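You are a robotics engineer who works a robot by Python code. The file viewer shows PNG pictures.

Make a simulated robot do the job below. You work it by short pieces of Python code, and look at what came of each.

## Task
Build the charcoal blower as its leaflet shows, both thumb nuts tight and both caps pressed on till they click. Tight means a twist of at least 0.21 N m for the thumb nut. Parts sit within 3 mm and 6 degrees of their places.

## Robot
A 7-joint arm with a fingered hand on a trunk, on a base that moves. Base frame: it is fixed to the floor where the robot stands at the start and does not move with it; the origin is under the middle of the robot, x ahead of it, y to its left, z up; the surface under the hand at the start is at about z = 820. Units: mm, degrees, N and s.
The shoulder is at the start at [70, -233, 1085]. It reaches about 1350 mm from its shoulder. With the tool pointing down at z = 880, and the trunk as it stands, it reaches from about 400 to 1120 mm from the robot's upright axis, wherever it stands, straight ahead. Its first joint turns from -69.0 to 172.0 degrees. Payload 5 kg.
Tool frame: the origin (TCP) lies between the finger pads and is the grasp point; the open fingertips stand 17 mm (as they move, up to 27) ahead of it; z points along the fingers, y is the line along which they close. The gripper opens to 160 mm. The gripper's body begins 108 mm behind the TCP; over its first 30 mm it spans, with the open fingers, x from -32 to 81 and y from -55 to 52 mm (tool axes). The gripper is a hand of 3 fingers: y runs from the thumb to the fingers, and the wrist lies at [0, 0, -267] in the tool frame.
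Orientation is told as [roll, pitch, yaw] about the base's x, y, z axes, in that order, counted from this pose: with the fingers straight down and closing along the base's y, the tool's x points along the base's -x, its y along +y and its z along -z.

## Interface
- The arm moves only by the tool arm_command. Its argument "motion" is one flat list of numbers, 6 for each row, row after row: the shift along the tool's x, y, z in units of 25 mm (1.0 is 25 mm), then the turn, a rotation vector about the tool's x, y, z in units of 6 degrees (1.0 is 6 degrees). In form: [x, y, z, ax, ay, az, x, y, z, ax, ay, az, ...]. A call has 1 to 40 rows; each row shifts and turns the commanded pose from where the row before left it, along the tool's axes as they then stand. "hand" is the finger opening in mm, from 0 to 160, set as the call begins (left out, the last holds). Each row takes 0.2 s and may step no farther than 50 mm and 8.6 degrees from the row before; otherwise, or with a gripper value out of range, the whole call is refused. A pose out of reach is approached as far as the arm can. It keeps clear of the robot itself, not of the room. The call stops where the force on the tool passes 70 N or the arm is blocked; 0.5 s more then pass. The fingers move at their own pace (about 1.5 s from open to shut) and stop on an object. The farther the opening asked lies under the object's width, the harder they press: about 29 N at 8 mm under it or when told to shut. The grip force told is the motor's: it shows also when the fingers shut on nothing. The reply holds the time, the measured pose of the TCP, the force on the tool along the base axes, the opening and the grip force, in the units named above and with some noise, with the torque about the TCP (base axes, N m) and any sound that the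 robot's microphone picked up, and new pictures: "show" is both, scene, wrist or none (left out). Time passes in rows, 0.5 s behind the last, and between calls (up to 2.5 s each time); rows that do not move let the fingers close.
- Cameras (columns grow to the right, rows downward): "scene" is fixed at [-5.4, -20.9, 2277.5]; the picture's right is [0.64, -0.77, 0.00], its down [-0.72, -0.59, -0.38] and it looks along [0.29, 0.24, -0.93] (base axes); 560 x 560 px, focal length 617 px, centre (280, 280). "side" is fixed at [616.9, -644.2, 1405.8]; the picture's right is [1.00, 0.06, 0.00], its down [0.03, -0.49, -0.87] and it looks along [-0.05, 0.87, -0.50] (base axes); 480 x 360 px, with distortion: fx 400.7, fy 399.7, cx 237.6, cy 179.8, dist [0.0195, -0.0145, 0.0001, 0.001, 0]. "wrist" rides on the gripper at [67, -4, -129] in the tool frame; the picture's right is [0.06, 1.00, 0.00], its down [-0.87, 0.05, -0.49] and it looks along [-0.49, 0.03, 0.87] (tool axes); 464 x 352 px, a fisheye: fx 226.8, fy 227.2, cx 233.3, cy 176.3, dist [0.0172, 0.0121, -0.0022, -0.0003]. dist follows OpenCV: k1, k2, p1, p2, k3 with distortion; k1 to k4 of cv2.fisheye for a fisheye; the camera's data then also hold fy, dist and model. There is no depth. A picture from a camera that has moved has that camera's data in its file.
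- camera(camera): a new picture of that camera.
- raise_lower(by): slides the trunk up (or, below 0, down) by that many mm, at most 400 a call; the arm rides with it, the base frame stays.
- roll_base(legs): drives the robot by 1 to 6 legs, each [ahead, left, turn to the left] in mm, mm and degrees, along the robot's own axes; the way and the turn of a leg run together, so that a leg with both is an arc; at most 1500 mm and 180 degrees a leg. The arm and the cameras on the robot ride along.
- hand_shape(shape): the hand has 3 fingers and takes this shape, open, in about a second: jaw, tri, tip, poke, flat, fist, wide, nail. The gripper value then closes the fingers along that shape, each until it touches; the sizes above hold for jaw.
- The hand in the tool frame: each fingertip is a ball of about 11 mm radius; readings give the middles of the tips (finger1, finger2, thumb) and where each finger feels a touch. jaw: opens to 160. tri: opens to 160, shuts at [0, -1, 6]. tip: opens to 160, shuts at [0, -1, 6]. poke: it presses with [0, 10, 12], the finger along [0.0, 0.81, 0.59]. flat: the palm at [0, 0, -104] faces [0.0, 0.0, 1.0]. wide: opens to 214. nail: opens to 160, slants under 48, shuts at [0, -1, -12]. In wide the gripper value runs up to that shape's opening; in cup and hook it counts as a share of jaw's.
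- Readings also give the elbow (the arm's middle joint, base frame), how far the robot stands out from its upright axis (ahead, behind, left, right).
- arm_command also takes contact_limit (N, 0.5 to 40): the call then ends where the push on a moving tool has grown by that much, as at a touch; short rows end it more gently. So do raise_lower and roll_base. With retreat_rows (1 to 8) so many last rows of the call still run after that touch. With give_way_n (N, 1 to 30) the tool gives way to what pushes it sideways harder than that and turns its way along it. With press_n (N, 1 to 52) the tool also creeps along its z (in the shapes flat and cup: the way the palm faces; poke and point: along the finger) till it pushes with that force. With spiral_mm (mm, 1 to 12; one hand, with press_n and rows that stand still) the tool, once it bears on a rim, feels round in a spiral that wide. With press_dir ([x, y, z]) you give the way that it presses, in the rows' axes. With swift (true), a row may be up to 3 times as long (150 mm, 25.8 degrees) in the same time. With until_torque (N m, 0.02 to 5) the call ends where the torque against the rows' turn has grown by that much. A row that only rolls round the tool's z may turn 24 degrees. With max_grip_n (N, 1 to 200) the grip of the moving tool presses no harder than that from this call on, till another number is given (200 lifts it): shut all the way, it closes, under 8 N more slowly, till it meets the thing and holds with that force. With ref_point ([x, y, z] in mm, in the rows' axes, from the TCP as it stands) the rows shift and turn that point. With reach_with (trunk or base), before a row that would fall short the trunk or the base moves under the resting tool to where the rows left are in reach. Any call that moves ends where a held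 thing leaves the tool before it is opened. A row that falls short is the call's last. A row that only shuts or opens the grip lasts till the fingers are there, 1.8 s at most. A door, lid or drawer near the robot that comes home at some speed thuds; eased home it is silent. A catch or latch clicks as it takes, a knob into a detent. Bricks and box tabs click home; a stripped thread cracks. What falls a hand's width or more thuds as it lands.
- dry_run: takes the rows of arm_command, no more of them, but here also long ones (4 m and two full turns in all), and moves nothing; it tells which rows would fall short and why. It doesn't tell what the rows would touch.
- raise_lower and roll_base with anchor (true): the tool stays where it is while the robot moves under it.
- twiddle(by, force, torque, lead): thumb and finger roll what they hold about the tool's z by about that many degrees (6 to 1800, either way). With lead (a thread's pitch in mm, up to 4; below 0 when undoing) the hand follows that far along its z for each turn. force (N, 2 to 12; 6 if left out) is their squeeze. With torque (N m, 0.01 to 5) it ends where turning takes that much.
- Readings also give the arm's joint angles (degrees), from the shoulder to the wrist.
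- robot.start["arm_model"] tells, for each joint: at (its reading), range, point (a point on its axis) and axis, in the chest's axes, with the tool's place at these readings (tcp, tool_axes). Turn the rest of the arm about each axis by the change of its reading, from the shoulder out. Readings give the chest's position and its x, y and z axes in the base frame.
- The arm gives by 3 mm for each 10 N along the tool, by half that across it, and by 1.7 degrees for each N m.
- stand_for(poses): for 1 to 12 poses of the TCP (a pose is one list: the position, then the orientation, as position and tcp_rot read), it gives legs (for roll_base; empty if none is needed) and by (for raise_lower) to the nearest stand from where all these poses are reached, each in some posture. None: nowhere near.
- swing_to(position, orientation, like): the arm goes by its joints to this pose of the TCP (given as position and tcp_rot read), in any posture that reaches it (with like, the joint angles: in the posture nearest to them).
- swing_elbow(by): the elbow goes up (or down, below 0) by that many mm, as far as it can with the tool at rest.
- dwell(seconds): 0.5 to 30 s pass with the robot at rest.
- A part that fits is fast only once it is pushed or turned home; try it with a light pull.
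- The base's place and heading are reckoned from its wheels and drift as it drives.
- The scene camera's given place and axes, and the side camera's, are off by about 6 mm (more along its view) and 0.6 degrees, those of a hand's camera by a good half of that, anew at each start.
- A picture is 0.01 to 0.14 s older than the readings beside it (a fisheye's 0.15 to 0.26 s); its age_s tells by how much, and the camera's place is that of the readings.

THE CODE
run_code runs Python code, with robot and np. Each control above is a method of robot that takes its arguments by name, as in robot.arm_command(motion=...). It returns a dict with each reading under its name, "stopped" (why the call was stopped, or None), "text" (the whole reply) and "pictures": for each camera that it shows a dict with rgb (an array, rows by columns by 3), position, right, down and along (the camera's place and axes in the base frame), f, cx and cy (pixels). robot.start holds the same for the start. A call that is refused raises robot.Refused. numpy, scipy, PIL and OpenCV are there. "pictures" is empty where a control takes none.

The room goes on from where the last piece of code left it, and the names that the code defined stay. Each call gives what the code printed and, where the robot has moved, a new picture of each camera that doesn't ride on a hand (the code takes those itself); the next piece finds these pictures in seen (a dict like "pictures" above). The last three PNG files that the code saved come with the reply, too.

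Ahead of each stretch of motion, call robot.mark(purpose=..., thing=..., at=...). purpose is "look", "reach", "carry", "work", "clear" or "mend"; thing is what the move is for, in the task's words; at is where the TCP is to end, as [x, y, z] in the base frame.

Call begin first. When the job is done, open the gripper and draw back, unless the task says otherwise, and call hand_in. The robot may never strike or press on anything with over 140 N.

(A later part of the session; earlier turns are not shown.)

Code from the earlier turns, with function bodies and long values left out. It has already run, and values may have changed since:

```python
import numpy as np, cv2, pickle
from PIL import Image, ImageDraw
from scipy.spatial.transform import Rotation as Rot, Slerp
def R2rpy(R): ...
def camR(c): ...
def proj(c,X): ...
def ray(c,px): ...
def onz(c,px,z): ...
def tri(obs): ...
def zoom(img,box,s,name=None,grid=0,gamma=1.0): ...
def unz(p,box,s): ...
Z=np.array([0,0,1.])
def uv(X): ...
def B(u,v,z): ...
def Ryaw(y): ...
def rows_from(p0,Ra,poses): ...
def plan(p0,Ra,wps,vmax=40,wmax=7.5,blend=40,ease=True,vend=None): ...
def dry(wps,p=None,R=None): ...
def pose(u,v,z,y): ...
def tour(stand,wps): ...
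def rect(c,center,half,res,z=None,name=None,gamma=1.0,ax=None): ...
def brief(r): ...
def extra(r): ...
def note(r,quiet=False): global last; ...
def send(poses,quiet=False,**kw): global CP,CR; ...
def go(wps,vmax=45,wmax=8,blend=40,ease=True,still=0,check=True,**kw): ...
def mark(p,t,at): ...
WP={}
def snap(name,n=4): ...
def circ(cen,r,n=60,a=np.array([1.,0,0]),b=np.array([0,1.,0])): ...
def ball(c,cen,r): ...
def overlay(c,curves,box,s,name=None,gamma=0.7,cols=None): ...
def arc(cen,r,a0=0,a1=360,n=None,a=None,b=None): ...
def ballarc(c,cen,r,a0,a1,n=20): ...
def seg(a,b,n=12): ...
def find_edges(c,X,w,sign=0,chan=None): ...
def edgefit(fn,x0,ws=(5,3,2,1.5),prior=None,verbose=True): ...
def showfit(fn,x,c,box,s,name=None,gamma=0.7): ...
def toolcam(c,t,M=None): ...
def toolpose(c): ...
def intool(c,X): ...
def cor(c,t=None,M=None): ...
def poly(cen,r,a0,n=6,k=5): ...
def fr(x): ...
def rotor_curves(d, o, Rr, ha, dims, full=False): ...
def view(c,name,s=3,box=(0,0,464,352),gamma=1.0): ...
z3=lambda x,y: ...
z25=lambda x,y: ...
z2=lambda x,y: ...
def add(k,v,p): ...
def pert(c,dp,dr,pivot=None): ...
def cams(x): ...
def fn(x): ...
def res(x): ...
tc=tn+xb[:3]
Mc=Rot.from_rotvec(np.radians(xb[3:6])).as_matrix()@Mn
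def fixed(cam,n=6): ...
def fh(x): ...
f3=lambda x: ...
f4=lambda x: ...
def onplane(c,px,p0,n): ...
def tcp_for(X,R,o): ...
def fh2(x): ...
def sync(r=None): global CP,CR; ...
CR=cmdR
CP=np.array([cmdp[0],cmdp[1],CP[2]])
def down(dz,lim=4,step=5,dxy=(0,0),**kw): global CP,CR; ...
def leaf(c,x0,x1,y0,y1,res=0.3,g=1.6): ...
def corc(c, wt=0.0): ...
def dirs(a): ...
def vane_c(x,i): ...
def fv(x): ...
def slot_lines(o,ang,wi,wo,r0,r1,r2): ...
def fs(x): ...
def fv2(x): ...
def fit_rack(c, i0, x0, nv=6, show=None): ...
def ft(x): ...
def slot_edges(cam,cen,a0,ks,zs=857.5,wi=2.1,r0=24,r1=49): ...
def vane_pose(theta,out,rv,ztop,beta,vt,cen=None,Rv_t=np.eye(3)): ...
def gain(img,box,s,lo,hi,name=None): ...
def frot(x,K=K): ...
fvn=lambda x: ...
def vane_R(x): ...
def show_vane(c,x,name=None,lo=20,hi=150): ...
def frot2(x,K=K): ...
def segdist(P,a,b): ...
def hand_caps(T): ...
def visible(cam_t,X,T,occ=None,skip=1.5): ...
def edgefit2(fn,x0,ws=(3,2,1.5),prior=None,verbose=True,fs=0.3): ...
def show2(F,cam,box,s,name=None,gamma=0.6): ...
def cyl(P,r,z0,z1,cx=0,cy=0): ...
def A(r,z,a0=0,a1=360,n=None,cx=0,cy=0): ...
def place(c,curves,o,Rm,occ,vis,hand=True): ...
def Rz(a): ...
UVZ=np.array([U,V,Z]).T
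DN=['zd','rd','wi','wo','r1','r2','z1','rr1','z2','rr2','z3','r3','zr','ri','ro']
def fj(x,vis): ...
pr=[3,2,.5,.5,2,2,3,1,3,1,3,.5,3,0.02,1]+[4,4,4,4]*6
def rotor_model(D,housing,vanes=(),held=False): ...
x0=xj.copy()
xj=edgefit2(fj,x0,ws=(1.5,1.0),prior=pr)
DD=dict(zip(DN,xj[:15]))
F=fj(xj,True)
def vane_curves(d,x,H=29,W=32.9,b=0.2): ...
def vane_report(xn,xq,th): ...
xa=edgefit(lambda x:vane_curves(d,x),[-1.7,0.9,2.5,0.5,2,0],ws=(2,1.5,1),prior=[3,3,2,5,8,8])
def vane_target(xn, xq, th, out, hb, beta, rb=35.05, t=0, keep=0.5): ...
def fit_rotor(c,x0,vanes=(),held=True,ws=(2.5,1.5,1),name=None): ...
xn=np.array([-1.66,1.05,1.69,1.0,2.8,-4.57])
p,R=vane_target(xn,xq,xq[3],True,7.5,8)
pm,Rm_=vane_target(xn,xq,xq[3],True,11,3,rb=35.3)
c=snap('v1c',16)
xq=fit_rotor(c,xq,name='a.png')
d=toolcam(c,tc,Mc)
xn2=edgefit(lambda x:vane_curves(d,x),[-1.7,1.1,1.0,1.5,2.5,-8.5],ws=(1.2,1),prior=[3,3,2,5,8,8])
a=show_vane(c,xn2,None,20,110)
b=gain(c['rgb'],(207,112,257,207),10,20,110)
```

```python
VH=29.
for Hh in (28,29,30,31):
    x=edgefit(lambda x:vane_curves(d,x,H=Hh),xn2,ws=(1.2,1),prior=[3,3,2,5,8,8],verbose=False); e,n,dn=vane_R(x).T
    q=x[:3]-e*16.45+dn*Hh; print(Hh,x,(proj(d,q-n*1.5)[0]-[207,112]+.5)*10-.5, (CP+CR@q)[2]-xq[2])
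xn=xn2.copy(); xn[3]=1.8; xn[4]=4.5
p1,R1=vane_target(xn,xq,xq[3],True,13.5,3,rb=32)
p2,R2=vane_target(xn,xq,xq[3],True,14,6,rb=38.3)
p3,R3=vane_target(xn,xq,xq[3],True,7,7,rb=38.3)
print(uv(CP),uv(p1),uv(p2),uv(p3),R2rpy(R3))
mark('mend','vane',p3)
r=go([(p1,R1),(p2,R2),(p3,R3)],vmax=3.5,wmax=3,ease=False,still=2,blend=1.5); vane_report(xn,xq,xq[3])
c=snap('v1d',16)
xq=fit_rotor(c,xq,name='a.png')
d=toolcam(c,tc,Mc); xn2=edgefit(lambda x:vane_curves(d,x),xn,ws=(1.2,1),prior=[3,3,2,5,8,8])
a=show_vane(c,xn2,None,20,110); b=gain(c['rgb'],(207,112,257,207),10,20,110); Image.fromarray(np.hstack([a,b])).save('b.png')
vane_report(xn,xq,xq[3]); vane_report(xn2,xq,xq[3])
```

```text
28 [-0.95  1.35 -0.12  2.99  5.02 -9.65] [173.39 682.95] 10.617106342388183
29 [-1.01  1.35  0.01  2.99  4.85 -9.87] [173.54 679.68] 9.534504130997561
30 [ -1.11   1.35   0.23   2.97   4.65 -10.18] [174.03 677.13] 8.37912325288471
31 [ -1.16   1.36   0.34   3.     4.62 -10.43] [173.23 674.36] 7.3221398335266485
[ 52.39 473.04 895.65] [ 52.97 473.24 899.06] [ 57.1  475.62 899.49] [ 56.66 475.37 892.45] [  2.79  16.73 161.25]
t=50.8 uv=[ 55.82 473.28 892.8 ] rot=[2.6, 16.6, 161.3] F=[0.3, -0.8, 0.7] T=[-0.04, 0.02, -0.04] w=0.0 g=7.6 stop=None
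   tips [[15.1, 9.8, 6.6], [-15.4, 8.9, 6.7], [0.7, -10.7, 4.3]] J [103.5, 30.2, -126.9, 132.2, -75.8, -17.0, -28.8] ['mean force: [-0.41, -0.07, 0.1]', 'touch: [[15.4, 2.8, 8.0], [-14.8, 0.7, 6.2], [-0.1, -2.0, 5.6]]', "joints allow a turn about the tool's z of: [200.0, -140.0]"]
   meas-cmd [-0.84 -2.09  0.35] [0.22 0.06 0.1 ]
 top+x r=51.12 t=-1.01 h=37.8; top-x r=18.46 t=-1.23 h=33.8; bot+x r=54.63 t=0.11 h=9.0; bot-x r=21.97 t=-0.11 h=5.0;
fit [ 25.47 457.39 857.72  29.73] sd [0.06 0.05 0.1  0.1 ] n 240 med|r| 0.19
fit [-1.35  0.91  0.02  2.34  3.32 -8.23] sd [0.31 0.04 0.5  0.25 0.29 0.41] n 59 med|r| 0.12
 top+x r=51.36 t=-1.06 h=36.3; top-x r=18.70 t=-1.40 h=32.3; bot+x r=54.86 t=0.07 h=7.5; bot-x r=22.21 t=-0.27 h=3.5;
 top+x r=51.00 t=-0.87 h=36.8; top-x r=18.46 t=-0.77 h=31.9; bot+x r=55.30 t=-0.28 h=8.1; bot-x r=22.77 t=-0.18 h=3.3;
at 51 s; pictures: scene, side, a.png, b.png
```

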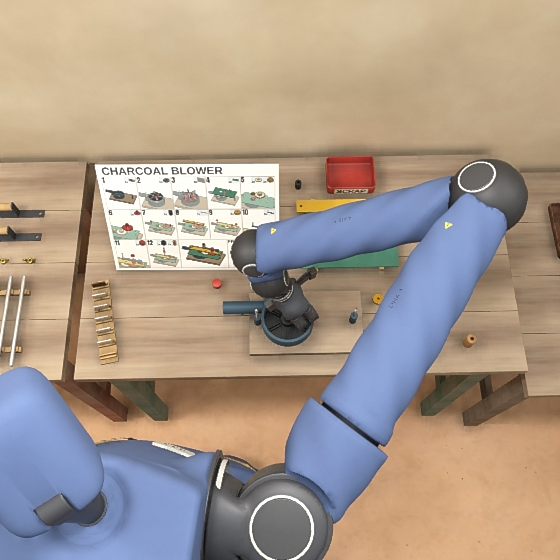

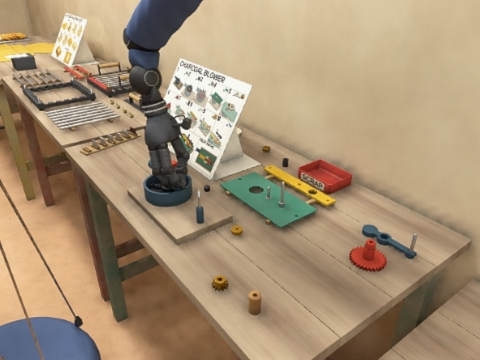

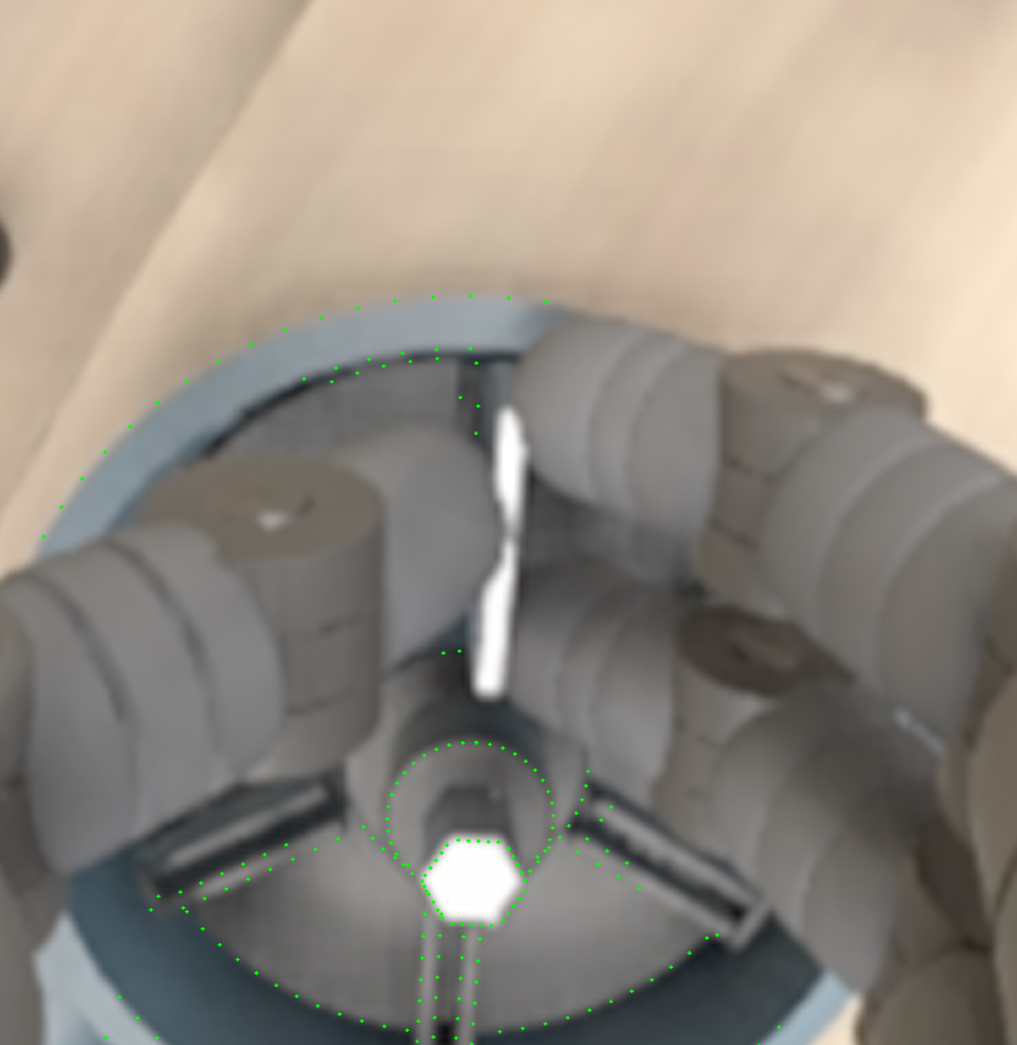

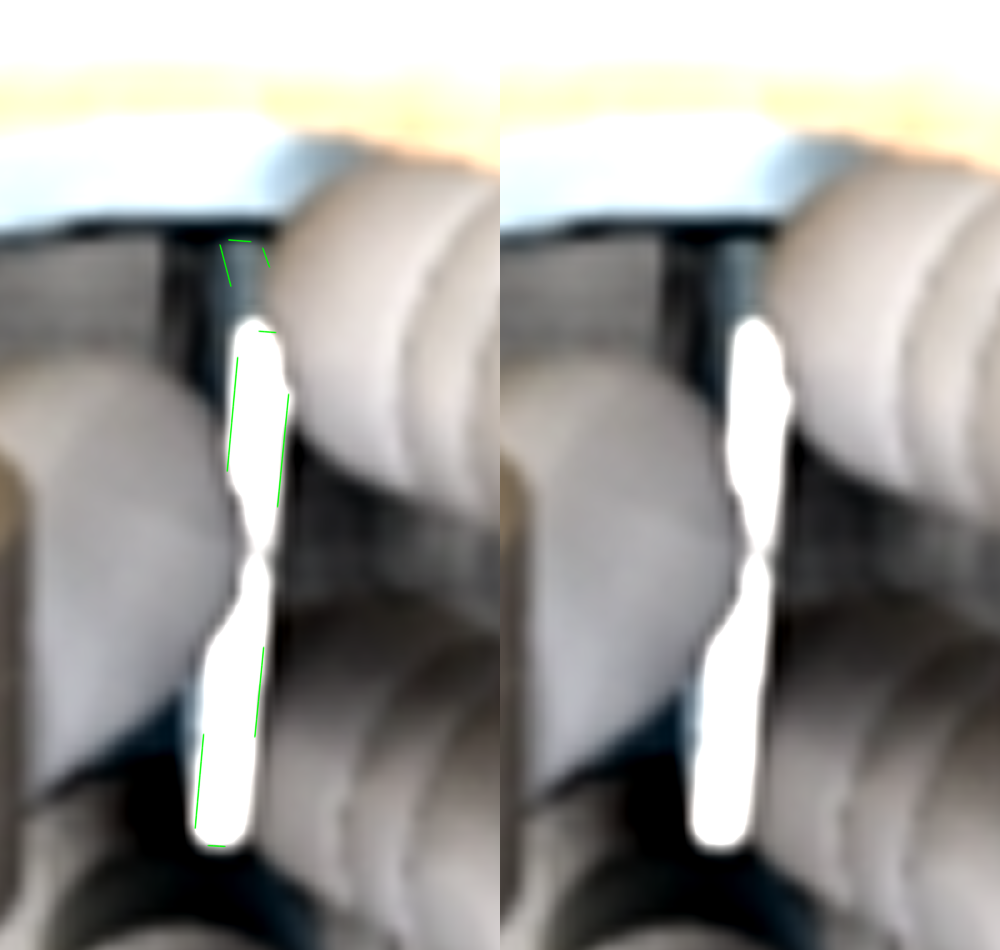

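```python
e,n=dirs(xq[3]); sh=uv(-3.8*e+0.2*n)
mark('carry','vane',CP-3.8*e-Z*9)
r=go([(CP-3.8*e+0.2*n-Z*0.5,CR)],vmax=2,ease=False,quiet=True)
r=down(11,lim=2,step=1.5)
c=snap('v1e',16)
xq=fit_rotor(c,xq,name='a.png')
d=toolcam(c,tc,Mc); xn3=edgefit(lambda x:vane_curves(d,x),xn2,ws=(1.2,1),prior=[3,3,2,5,8,8])
a=show_vane(c,xn3,None,20,110); b=gain(c['rgb'],(207,112,257,207),10,20,110); Image.fromarray(np.hstack([a,b])).save('b.png')
vane_report(xn2,xq,xq[3]); vane_report(xn3,xq,xq[3])
```

```text
t=52.5 uv=[ 51.86 473.81 891.5 ] rot=[2.4, 16.8, 161.3] F=[-0.7, -0.9, 0.5] T=[-0.01, 0.0, 0.0] w=0.0 g=8.6 stop=stopped in row 2: the force on the tool changed by as much as was asked; the commanded pose now lies on the row's line, as far along as the tool got
   tips [[15.1, 9.8, 6.6], [-15.4, 8.9, 6.7], [0.7, -10.7, 4.3]] J [103.3, 29.7, -126.7, 132.2, -76.0, -17.1, -28.2] ['touch: [[15.2, 1.5, 5.8], [-14.9, 1.0, 6.0], [0.1, -2.4, 4.6]]', "joints allow a turn about the tool's z of: [200.0, -140.0]", "stopped in row 2: the force on the tool changed by as much as was asked; the commanded pose now lies on the row's line, as far along as the tool got"]
   meas-cmd [-1.4   0.16 10.55] [ 0.33 -0.19  0.16]
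fit [ 25.59 457.13 858.97  29.93] sd [0.04 0.03 0.08 0.09] n 241 med|r| 0.11
fit [-1.27  0.62  0.29  1.92  3.67 -7.54] sd [0.23 0.04 0.43 0.23 0.29 0.3 ] n 59 med|r| 0.07
 top+x r=47.23 t=-0.55 h=35.1; top-x r=14.69 t=-0.34 h=30.2; bot+x r=51.53 t=0.02 h=6.4; bot-x r=19.00 t=0.24 h=1.5;
 top+x r=47.35 t=-0.14 h=35.0; top-x r=14.88 t=-0.18 h=29.8; bot+x r=51.99 t=0.58 h=6.4; bot-x r=19.52 t=0.54 h=1.1;
at 53 s; pictures: scene, side, a.png, b.png
```

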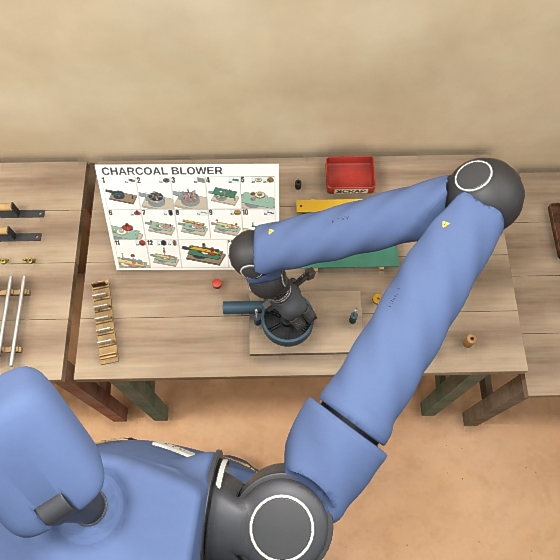

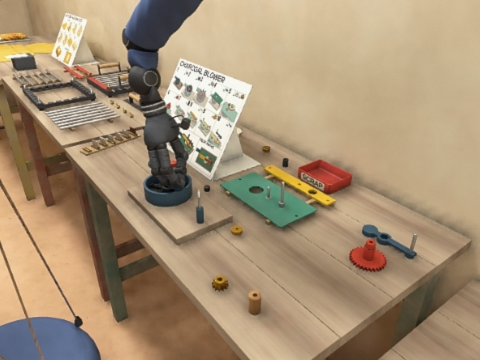

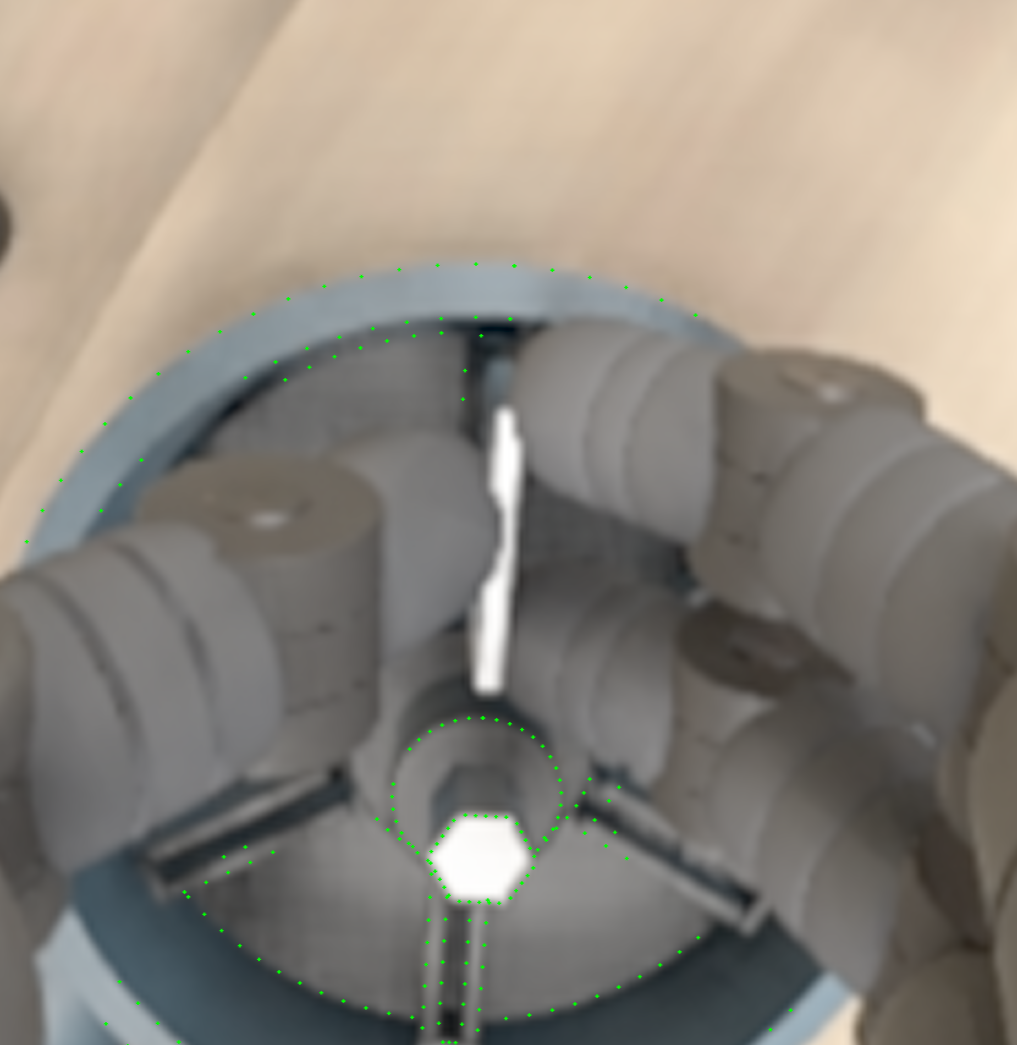

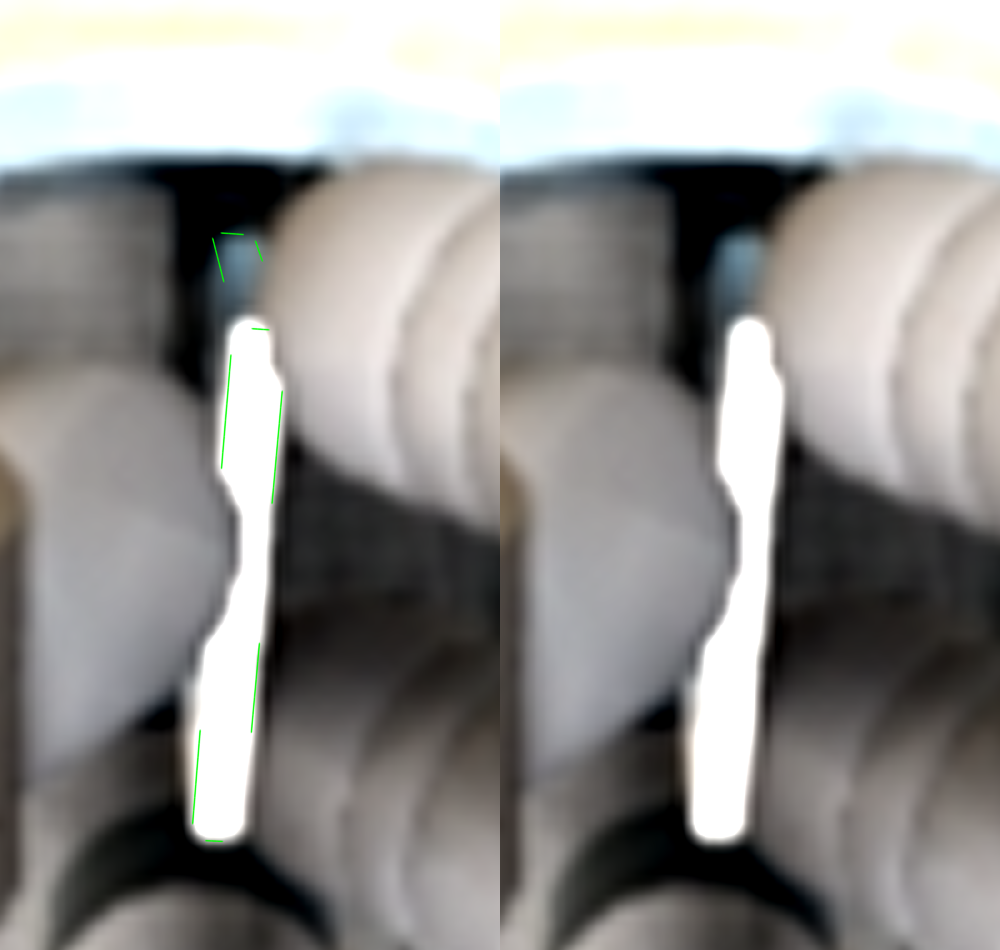

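```python
e,n=dirs(xq[3])
r=go([(CP-0.2*e-0.6*n+Z*0.7,CR)],vmax=2,ease=False,quiet=True)
r=down(10,lim=2.5,step=1.5)
c=snap('v1f',16)
xq=fit_rotor(c,xq,name='a.png')
d=toolcam(c,tc,Mc); xn4=edgefit(lambda x:vane_curves(d,x),xn3,ws=(1.2,1),prior=[3,3,2,5,8,8])
a=show_vane(c,xn4,None,20,110); b=gain(c['rgb'],(207,112,257,207),10,20,110); Image.fromarray(np.hstack([a,b])).save('b.png')
vane_report(xn3,xq,xq[3]); vane_report(xn4,xq,xq[3])
```

```text
t=54.3 uv=[ 53.08 473.72 891.8 ] rot=[2.6, 16.7, 161.3] F=[0.4, 0.3, 0.9] T=[0.01, -0.01, -0.03] w=0.0 g=8.2 stop=stopped in row 3: the force on the tool changed by as much as was asked; the commanded pose now lies on the row's line, as far along as the tool got
   tips [[14.3, 8.3, 6.2], [-15.4, 8.9, 6.7], [0.7, -10.7, 4.3]] J [104.5, 28.9, -128.5, 132.4, -74.3, -16.9, -28.0] ['touch: [[15.9, 2.4, 8.4], [-14.7, 0.7, 6.3], [-0.4, -1.9, 5.1]]', "joints allow a turn about the tool's z of: [200.0, -140.0]", "stopped in row 3: the force on the tool changed by as much as was asked; the commanded pose now lies on the row's line, as far along as the tool got"]
   meas-cmd [-0.31  0.68  9.13] [ 0.18 -0.03  0.1 ]
fit [ 25.02 457.03 858.81  29.98] sd [0.04 0.04 0.08 0.1 ] n 241 med|r| 0.13
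fit [-1.03  0.53 -0.1   1.78  3.91 -6.95] sd [0.24 0.04 0.44 0.23 0.33 0.32] n 58 med|r| 0.09
 top+x r=47.69 t=-0.97 h=34.7; top-x r=15.22 t=-0.99 h=29.4; bot+x r=52.34 t=-0.26 h=6.1; bot-x r=19.86 t=-0.28 h=0.8;
 top+x r=47.78 t=-0.81 h=35.3; top-x r=15.36 t=-0.92 h=29.7; bot+x r=52.72 t=0.02 h=6.7; bot-x r=20.30 t=-0.09 h=1.1;
at 54 s; pictures: scene, side, a.png, b.png
```

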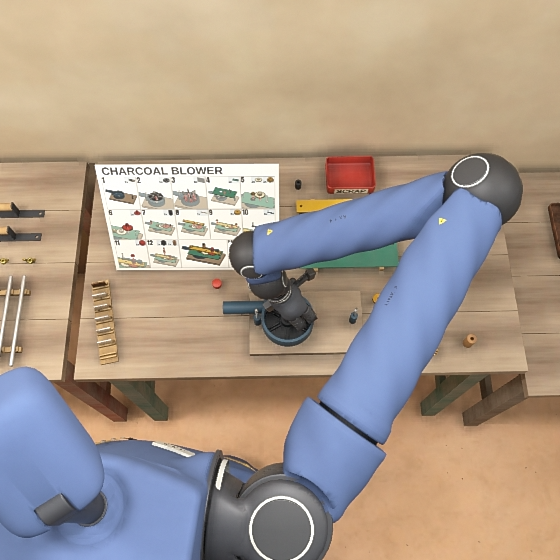

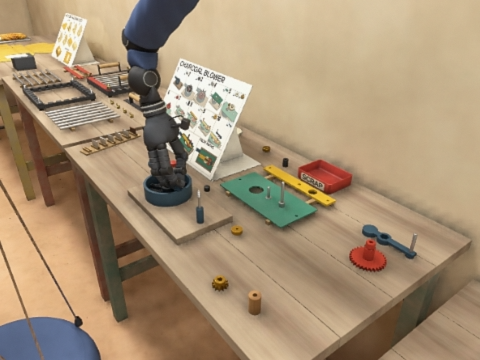

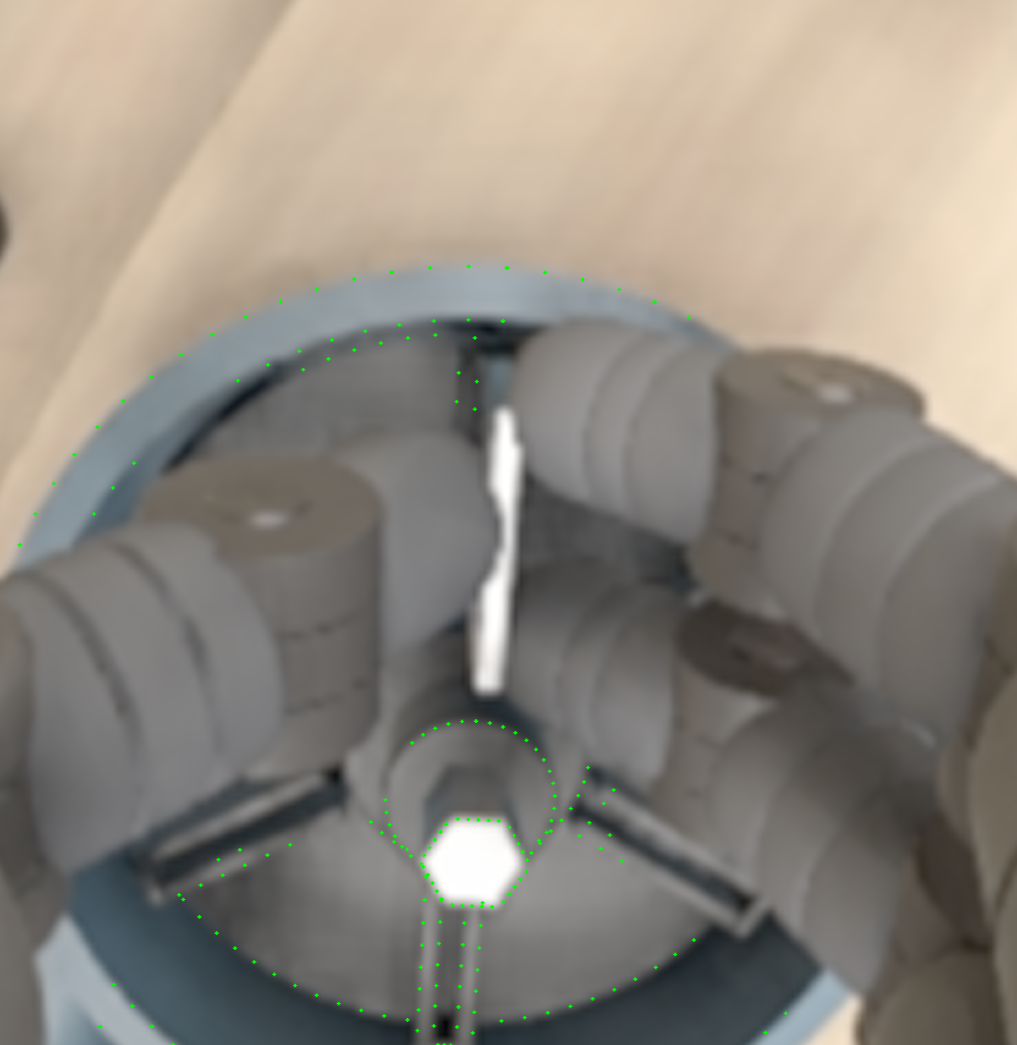

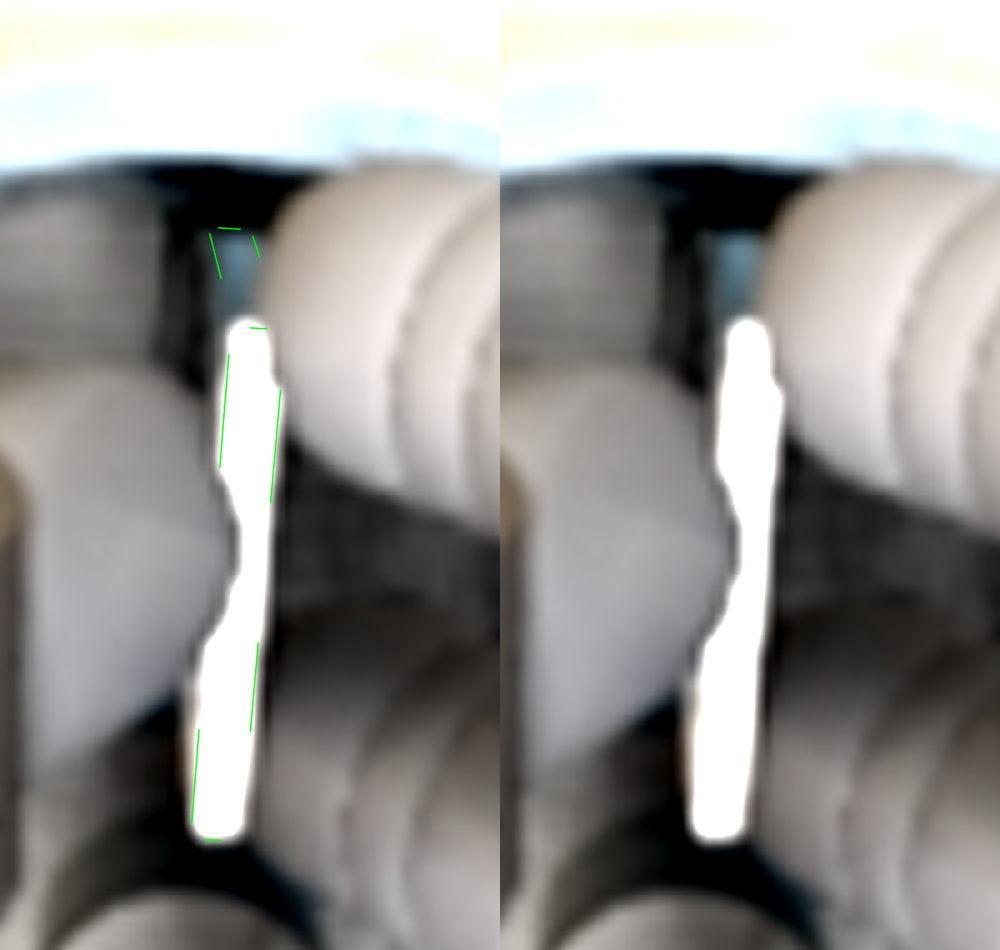

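```python
VH=29.5
def vane_report(xn,xq,th):
    Rr=vane_R(xn); e,n=dirs(th); o=B(xq[0],xq[1],xq[2]); s=''
    for nm_,q in (('top+x',(16.45,0)),('top-x',(-16.45,0)),('bot+x',(16.45,VH)),('bot-x',(-16.45,VH))):
        X=CP+CR@(xn[:3]+Rr[:,0]*q[0]+Rr[:,2]*q[1])-o; s+=f' {nm_} r={X@e:.2f} t={X@n:.2f} h={X[2]:.1f};'
    s+='\n'
    for nm_,q in (('f1',(15,9.5,6.3)),('nail1',(22,6.5,17.8)),('f2',(-15,9.5,6.3)),('nail2',(-22,6.5,17.8))):
        X=CP+CR@np.array(q)-o; s+=f' {nm_} R={np.hypot(X[0],X[1]):.1f} h={X[2]:.1f};'
    print(s)
xn=xn4.copy(); vane_report(xn,xq,xq[3])
e,n=dirs(xq[3]); piv=CP+CR@np.array([22,6.5,17.8]); Q=Rot.from_rotvec(-np.radians(2.0)*n).as_matrix()
p=piv+Q@(CP-piv)-2.1*e+0.08*n+Z*0.3; R=Q@CR
r=go([(p,R)],vmax=1.2,wmax=1,ease=False,quiet=True); vane_report(xn,xq,xq[3])
r=down(6,lim=2.5,step=1.2)
c=snap('v1g',16)
xq=fit_rotor(c,xq,name='a.png')
d=toolcam(c,tc,Mc); xn5=edgefit(lambda x:vane_curves(d,x),xn4,ws=(1.2,1),prior=[3,3,2,5,8,8])
a=show_vane(c,xn5,None,20,110); b=gain(c['rgb'],(207,112,257,207),10,20,110); Image.fromarray(np.hstack([a,b])).save('b.png')
vane_report(xn5,xq,xq[3])
```

```text
top+x r=47.78 t=-0.81 h=35.3; top-x r=15.36 t=-0.92 h=29.7; bot+x r=52.80 t=0.03 h=6.3; bot-x r=20.38 t=-0.08 h=0.7;
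 f1 R=49.9 h=31.4; nail1 R=59.3 h=22.3; f2 R=22.8 h=22.8; nail2 R=18.7 h=9.6;
 top+x r=45.23 t=-0.73 h=35.2; top-x r=13.03 t=-0.84 h=28.5; bot+x r=51.26 t=0.11 h=6.4; bot-x r=19.06 t=0.00 h=-0.4;
 f1 R=47.5 h=31.4; nail1 R=57.2 h=22.6; f2 R=20.9 h=21.7; nail2 R=17.2 h=8.5;
t=56.5 uv=[ 50.27 472.66 887.9 ] rot=[2.7, 18.7, 161.3] F=[2.6, -1.1, 0.6] T=[-0.02, -0.05, 0.0] w=0.0 g=8.0 stop=stopped in row 4: the force on the tool changed by as much as was asked; the commanded pose now lies on the row's line, as far along as the tool got
   tips [[15.1, 9.0, 5.9], [-15.4, 8.9, 6.7], [-0.2, -11.9, 4.7]] J [104.1, 26.8, -128.8, 132.5, -75.7, -17.8, -25.4] ['touch: [[14.9, 1.0, 6.5], [-14.9, 1.0, 5.9], [-0.1, -1.4, 5.1]]', "joints allow a turn about the tool's z of: [200.0, -140.0]", "stopped in row 4: the force on the tool changed by as much as was asked; the commanded pose now lies on the row's line, as far along as the tool got"]
   meas-cmd [-0.96  0.78  3.03] [ 0.15 -0.02  0.08]
fit [ 25.   456.04 857.76  30.01] sd [0.04 0.03 0.07 0.08] n 253 med|r| 0.12
fit [-1.16  0.39  1.03  0.95  3.66 -4.94] sd [0.22 0.04 0.44 0.23 0.28 0.29] n 60 med|r| 0.08
 top+x r=45.85 t=0.40 h=33.2; top-x r=13.90 t=-0.12 h=25.3; bot+x r=52.88 t=1.07 h=4.5; bot-x r=20.93 t=0.56 h=-3.3;
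 f1 R=47.8 h=29.9; nail1 R=57.6 h=21.1; f2 R=20.9 h=20.2; nail2 R=17.2 h=7.0;
at 56 s; pictures: scene, side, a.png, b.png
```

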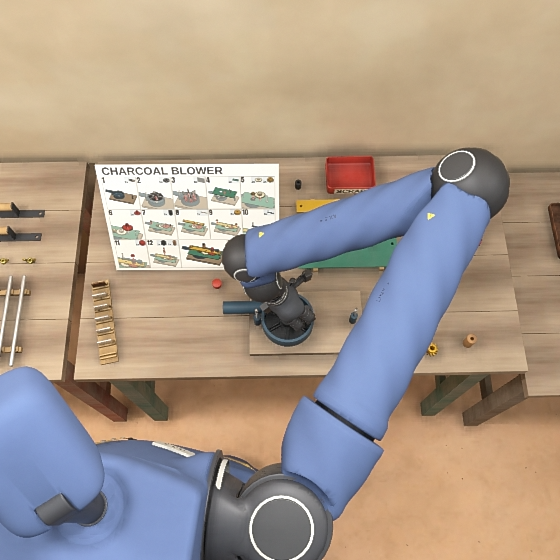

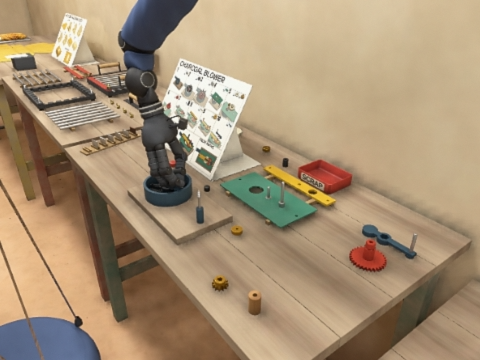

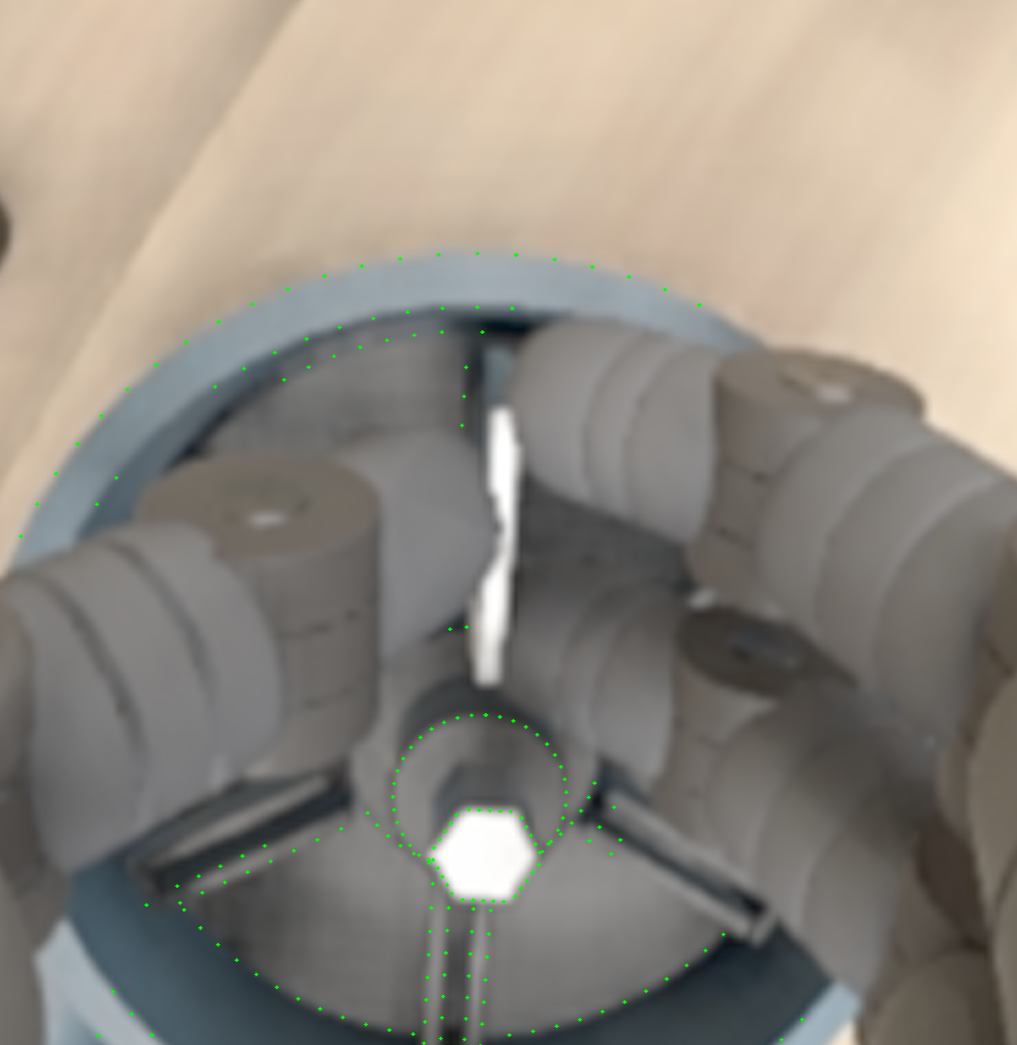

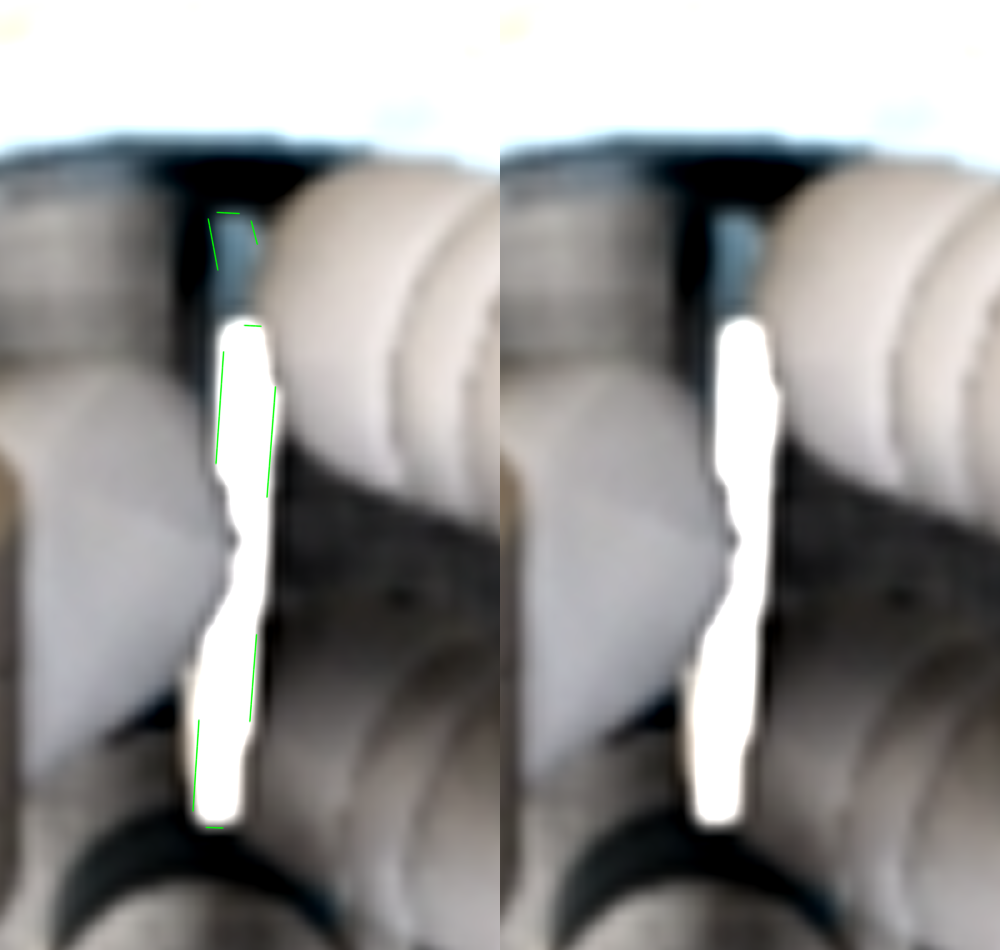

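```python
def vane_target(xn,xq,th,out,hb,beta,rb=35.05,t=0,keep=0.8):
    Rr=vane_R(xn); x2=np.array(xn,float); x2[4]*=keep; e,n=dirs(th)
    p,R=vane_pose(th,out,rb,xq[2]+hb,beta,xn[:3]+Rr[:,2]*VH,cen=xq[:2],Rv_t=vane_R(x2))
    return p+n*t,R
xn=xn5.copy(); xn[3]=1.3
p1,R1=vane_target(xn,xq,xq[3],True,2.6,10,rb=36.2,t=0.2)
p,R=vane_target(xn,xq,xq[3],True,4.0,5,rb=35.5,t=0.1)
print(uv(CP),uv(p1),uv(p),R2rpy(R))
mark('carry','vane',p)
r=go([(p1,R1),(p,R)],vmax=2.5,wmax=2.2,ease=False,still=2,blend=1); vane_report(xn,xq,xq[3])
c=snap('v1h',24)
xq=fit_rotor(c,xq,name='a.png')
d=toolcam(c,tc,Mc); xn6=edgefit(lambda x:vane_curves(d,x),xn5,ws=(1.2,1),prior=[3,3,2,5,8,8])
a=show_vane(c,xn6,None,20,110); b=gain(c['rgb'],(207,112,257,207),10,10,90); Image.fromarray(np.hstack([a,b])).save('b.png')
vane_report(xn6,xq,xq[3])
```

```text
[ 51.23 471.88 888.31] [ 52.51 472.26 890.68] [ 54.26 473.16 892.34] [  3.15   9.9  160.76]
t=58.6 uv=[ 53.55 472.56 892.  ] rot=[2.7, 9.8, 160.8] F=[1.1, 0.4, 0.2] T=[-0.05, 0.0, -0.01] w=0.0 g=8.1 stop=None
   tips [[15.1, 9.0, 5.9], [-15.4, 8.9, 6.7], [-0.2, -11.9, 4.7]] J [104.6, 34.6, -126.7, 131.0, -70.5, -12.3, -35.7] ['mean force: [0.31, -0.26, 0.0]', 'touch: [[16.5, 2.4, 6.6], [-14.8, 0.6, 6.0], [0.5, -1.8, 5.4]]', "joints allow a turn about the tool's z of: [210.0, -130.0]"]
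   meas-cmd [-0.71 -0.6  -0.34] [ 0.46 -0.05  0.12]
 top+x r=49.32 t=-0.26 h=34.8; top-x r=16.55 t=-0.29 h=32.0; bot+x r=51.89 t=0.12 h=5.4; bot-x r=19.11 t=0.08 h=2.6;
 f1 R=50.7 h=31.5; nail1 R=59.1 h=21.2; f2 R=22.6 h=26.3; nail2 R=17.2 h=13.6;
fit [ 25.21 456.54 858.    29.89] sd [0.06 0.04 0.09 0.11] n 214 med|r| 0.12
fit [-0.94  0.31  0.54  1.06  2.92 -4.6 ] sd [0.23 0.04 0.44 0.23 0.25 0.32] n 59 med|r| 0.10
 top+x r=49.01 t=-0.33 h=35.2; top-x r=16.25 t=-0.53 h=32.1; bot+x r=51.75 t=-0.34 h=5.8; bot-x r=18.99 t=-0.54 h=2.8;
 f1 R=50.4 h=31.2; nail1 R=58.7 h=21.0; f2 R=22.4 h=26.1; nail2 R=17.0 h=13.4;
at 59 s; pictures: scene, side, a.png, b.png
```

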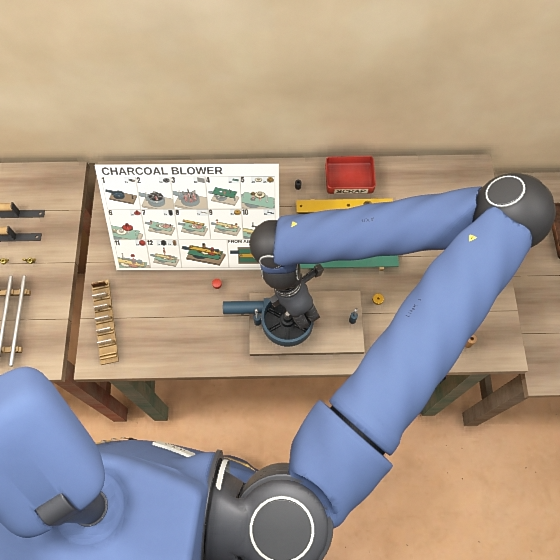

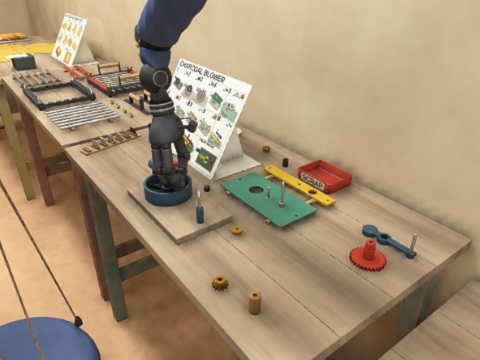

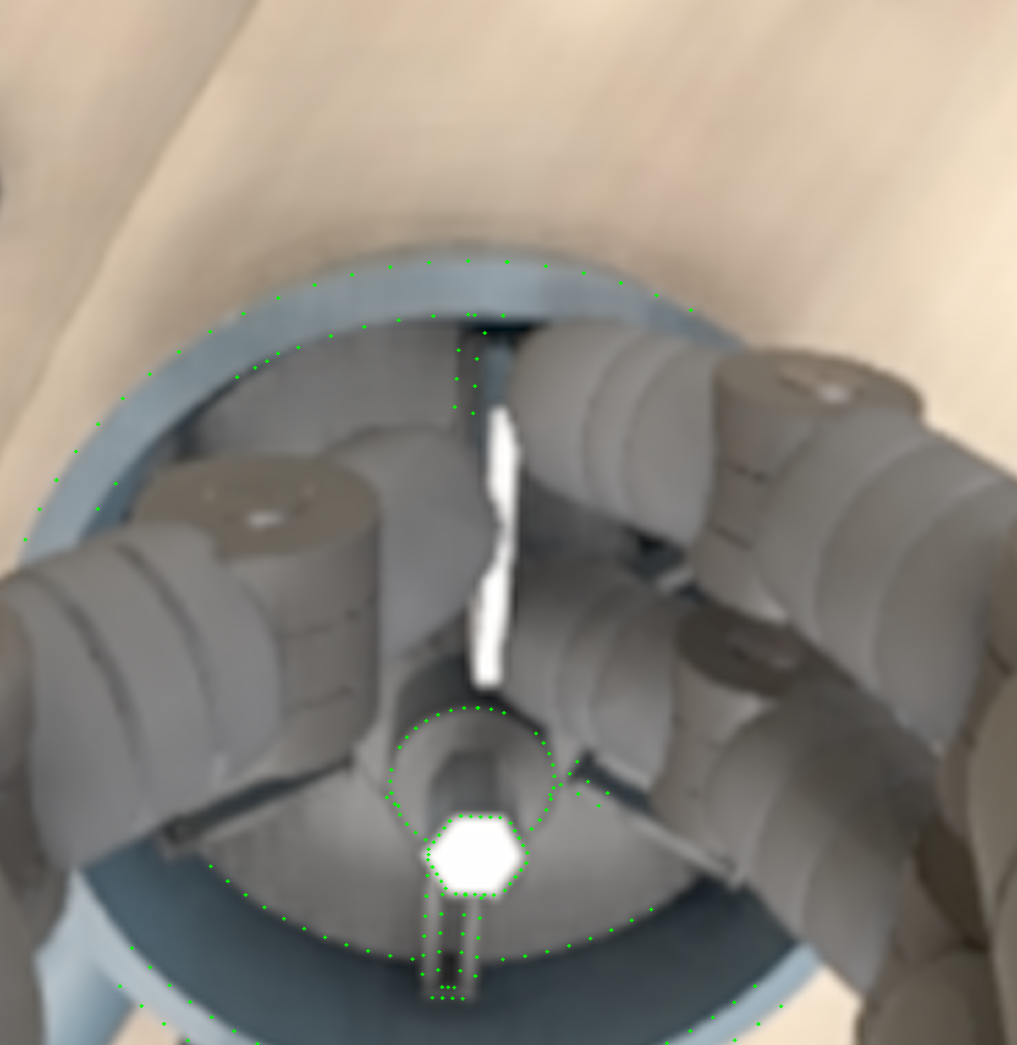

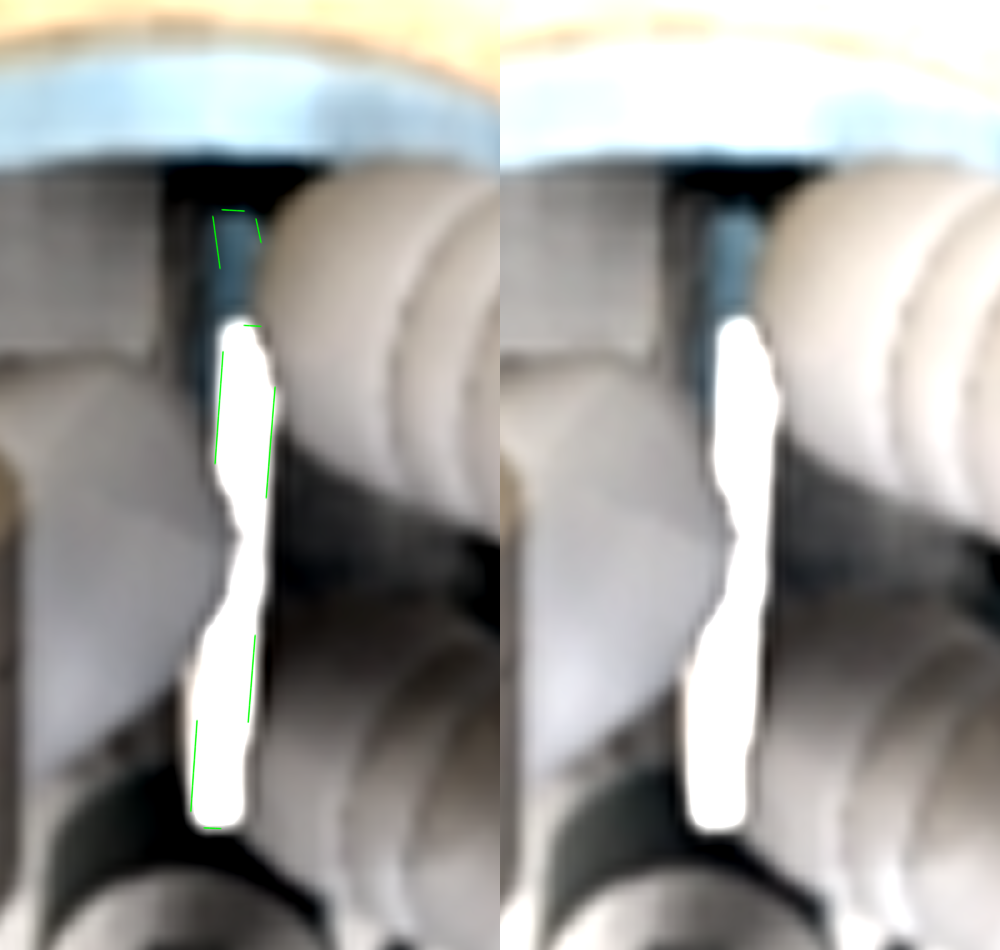

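```python
e,n=dirs(xq[3])
r=go([(CP+0.55*n-Z*1.6,CR)],vmax=0.9,ease=False,still=2)
c=snap('v1i',24)
xq=fit_rotor(c,xq,name='a.png')
d=toolcam(c,tc,Mc); xn7=edgefit(lambda x:vane_curves(d,x),xn6,ws=(1.2,1),prior=[3,3,2,5,8,8])
a=show_vane(c,xn7,None,20,110); b=gain(c['rgb'],(207,112,257,207),10,10,90); Image.fromarray(np.hstack([a,b])).save('b.png')
vane_report(xn7,xq,xq[3])
```

```text
t=59.5 uv=[ 53.61 471.21 891.7 ] rot=[2.9, 9.8, 160.8] F=[-1.7, 0.1, 1.0] T=[0.01, -0.02, 0.0] w=0.0 g=7.4 stop=None
   tips [[15.1, 9.0, 5.9], [-15.4, 8.9, 6.7], [-0.2, -11.9, 4.7]] J [104.5, 34.6, -126.7, 130.8, -70.5, -12.3, -35.8] ['mean force: [-0.87, 0.51, 2.21]', 'touch: [[17.8, 3.4, 8.8], [-14.7, 0.8, 6.2], [0.0, -2.3, 5.6]]', "joints allow a turn about the tool's z of: [210.0, -130.0]"]
   meas-cmd [-0.38 -2.42  0.96] [0.27 0.02 0.08]
fit [ 24.76 457.38 857.56  30.01] sd [0.06 0.04 0.09 0.13] n 214 med|r| 0.13
fit [-0.77  0.23  0.11  0.36  2.87 -4.  ] sd [0.23 0.04 0.45 0.24 0.3  0.32] n 58 med|r| 0.13
 top+x r=49.06 t=-0.53 h=34.6; top-x r=16.34 t=-1.06 h=31.2; bot+x r=52.10 t=-0.59 h=5.3; bot-x r=19.38 t=-1.12 h=1.9;
 f1 R=50.4 h=30.1; nail1 R=58.7 h=19.8; f2 R=22.6 h=24.9; nail2 R=17.2 h=12.2;
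at 60 s; pictures: scene, side, a.png, b.png
```

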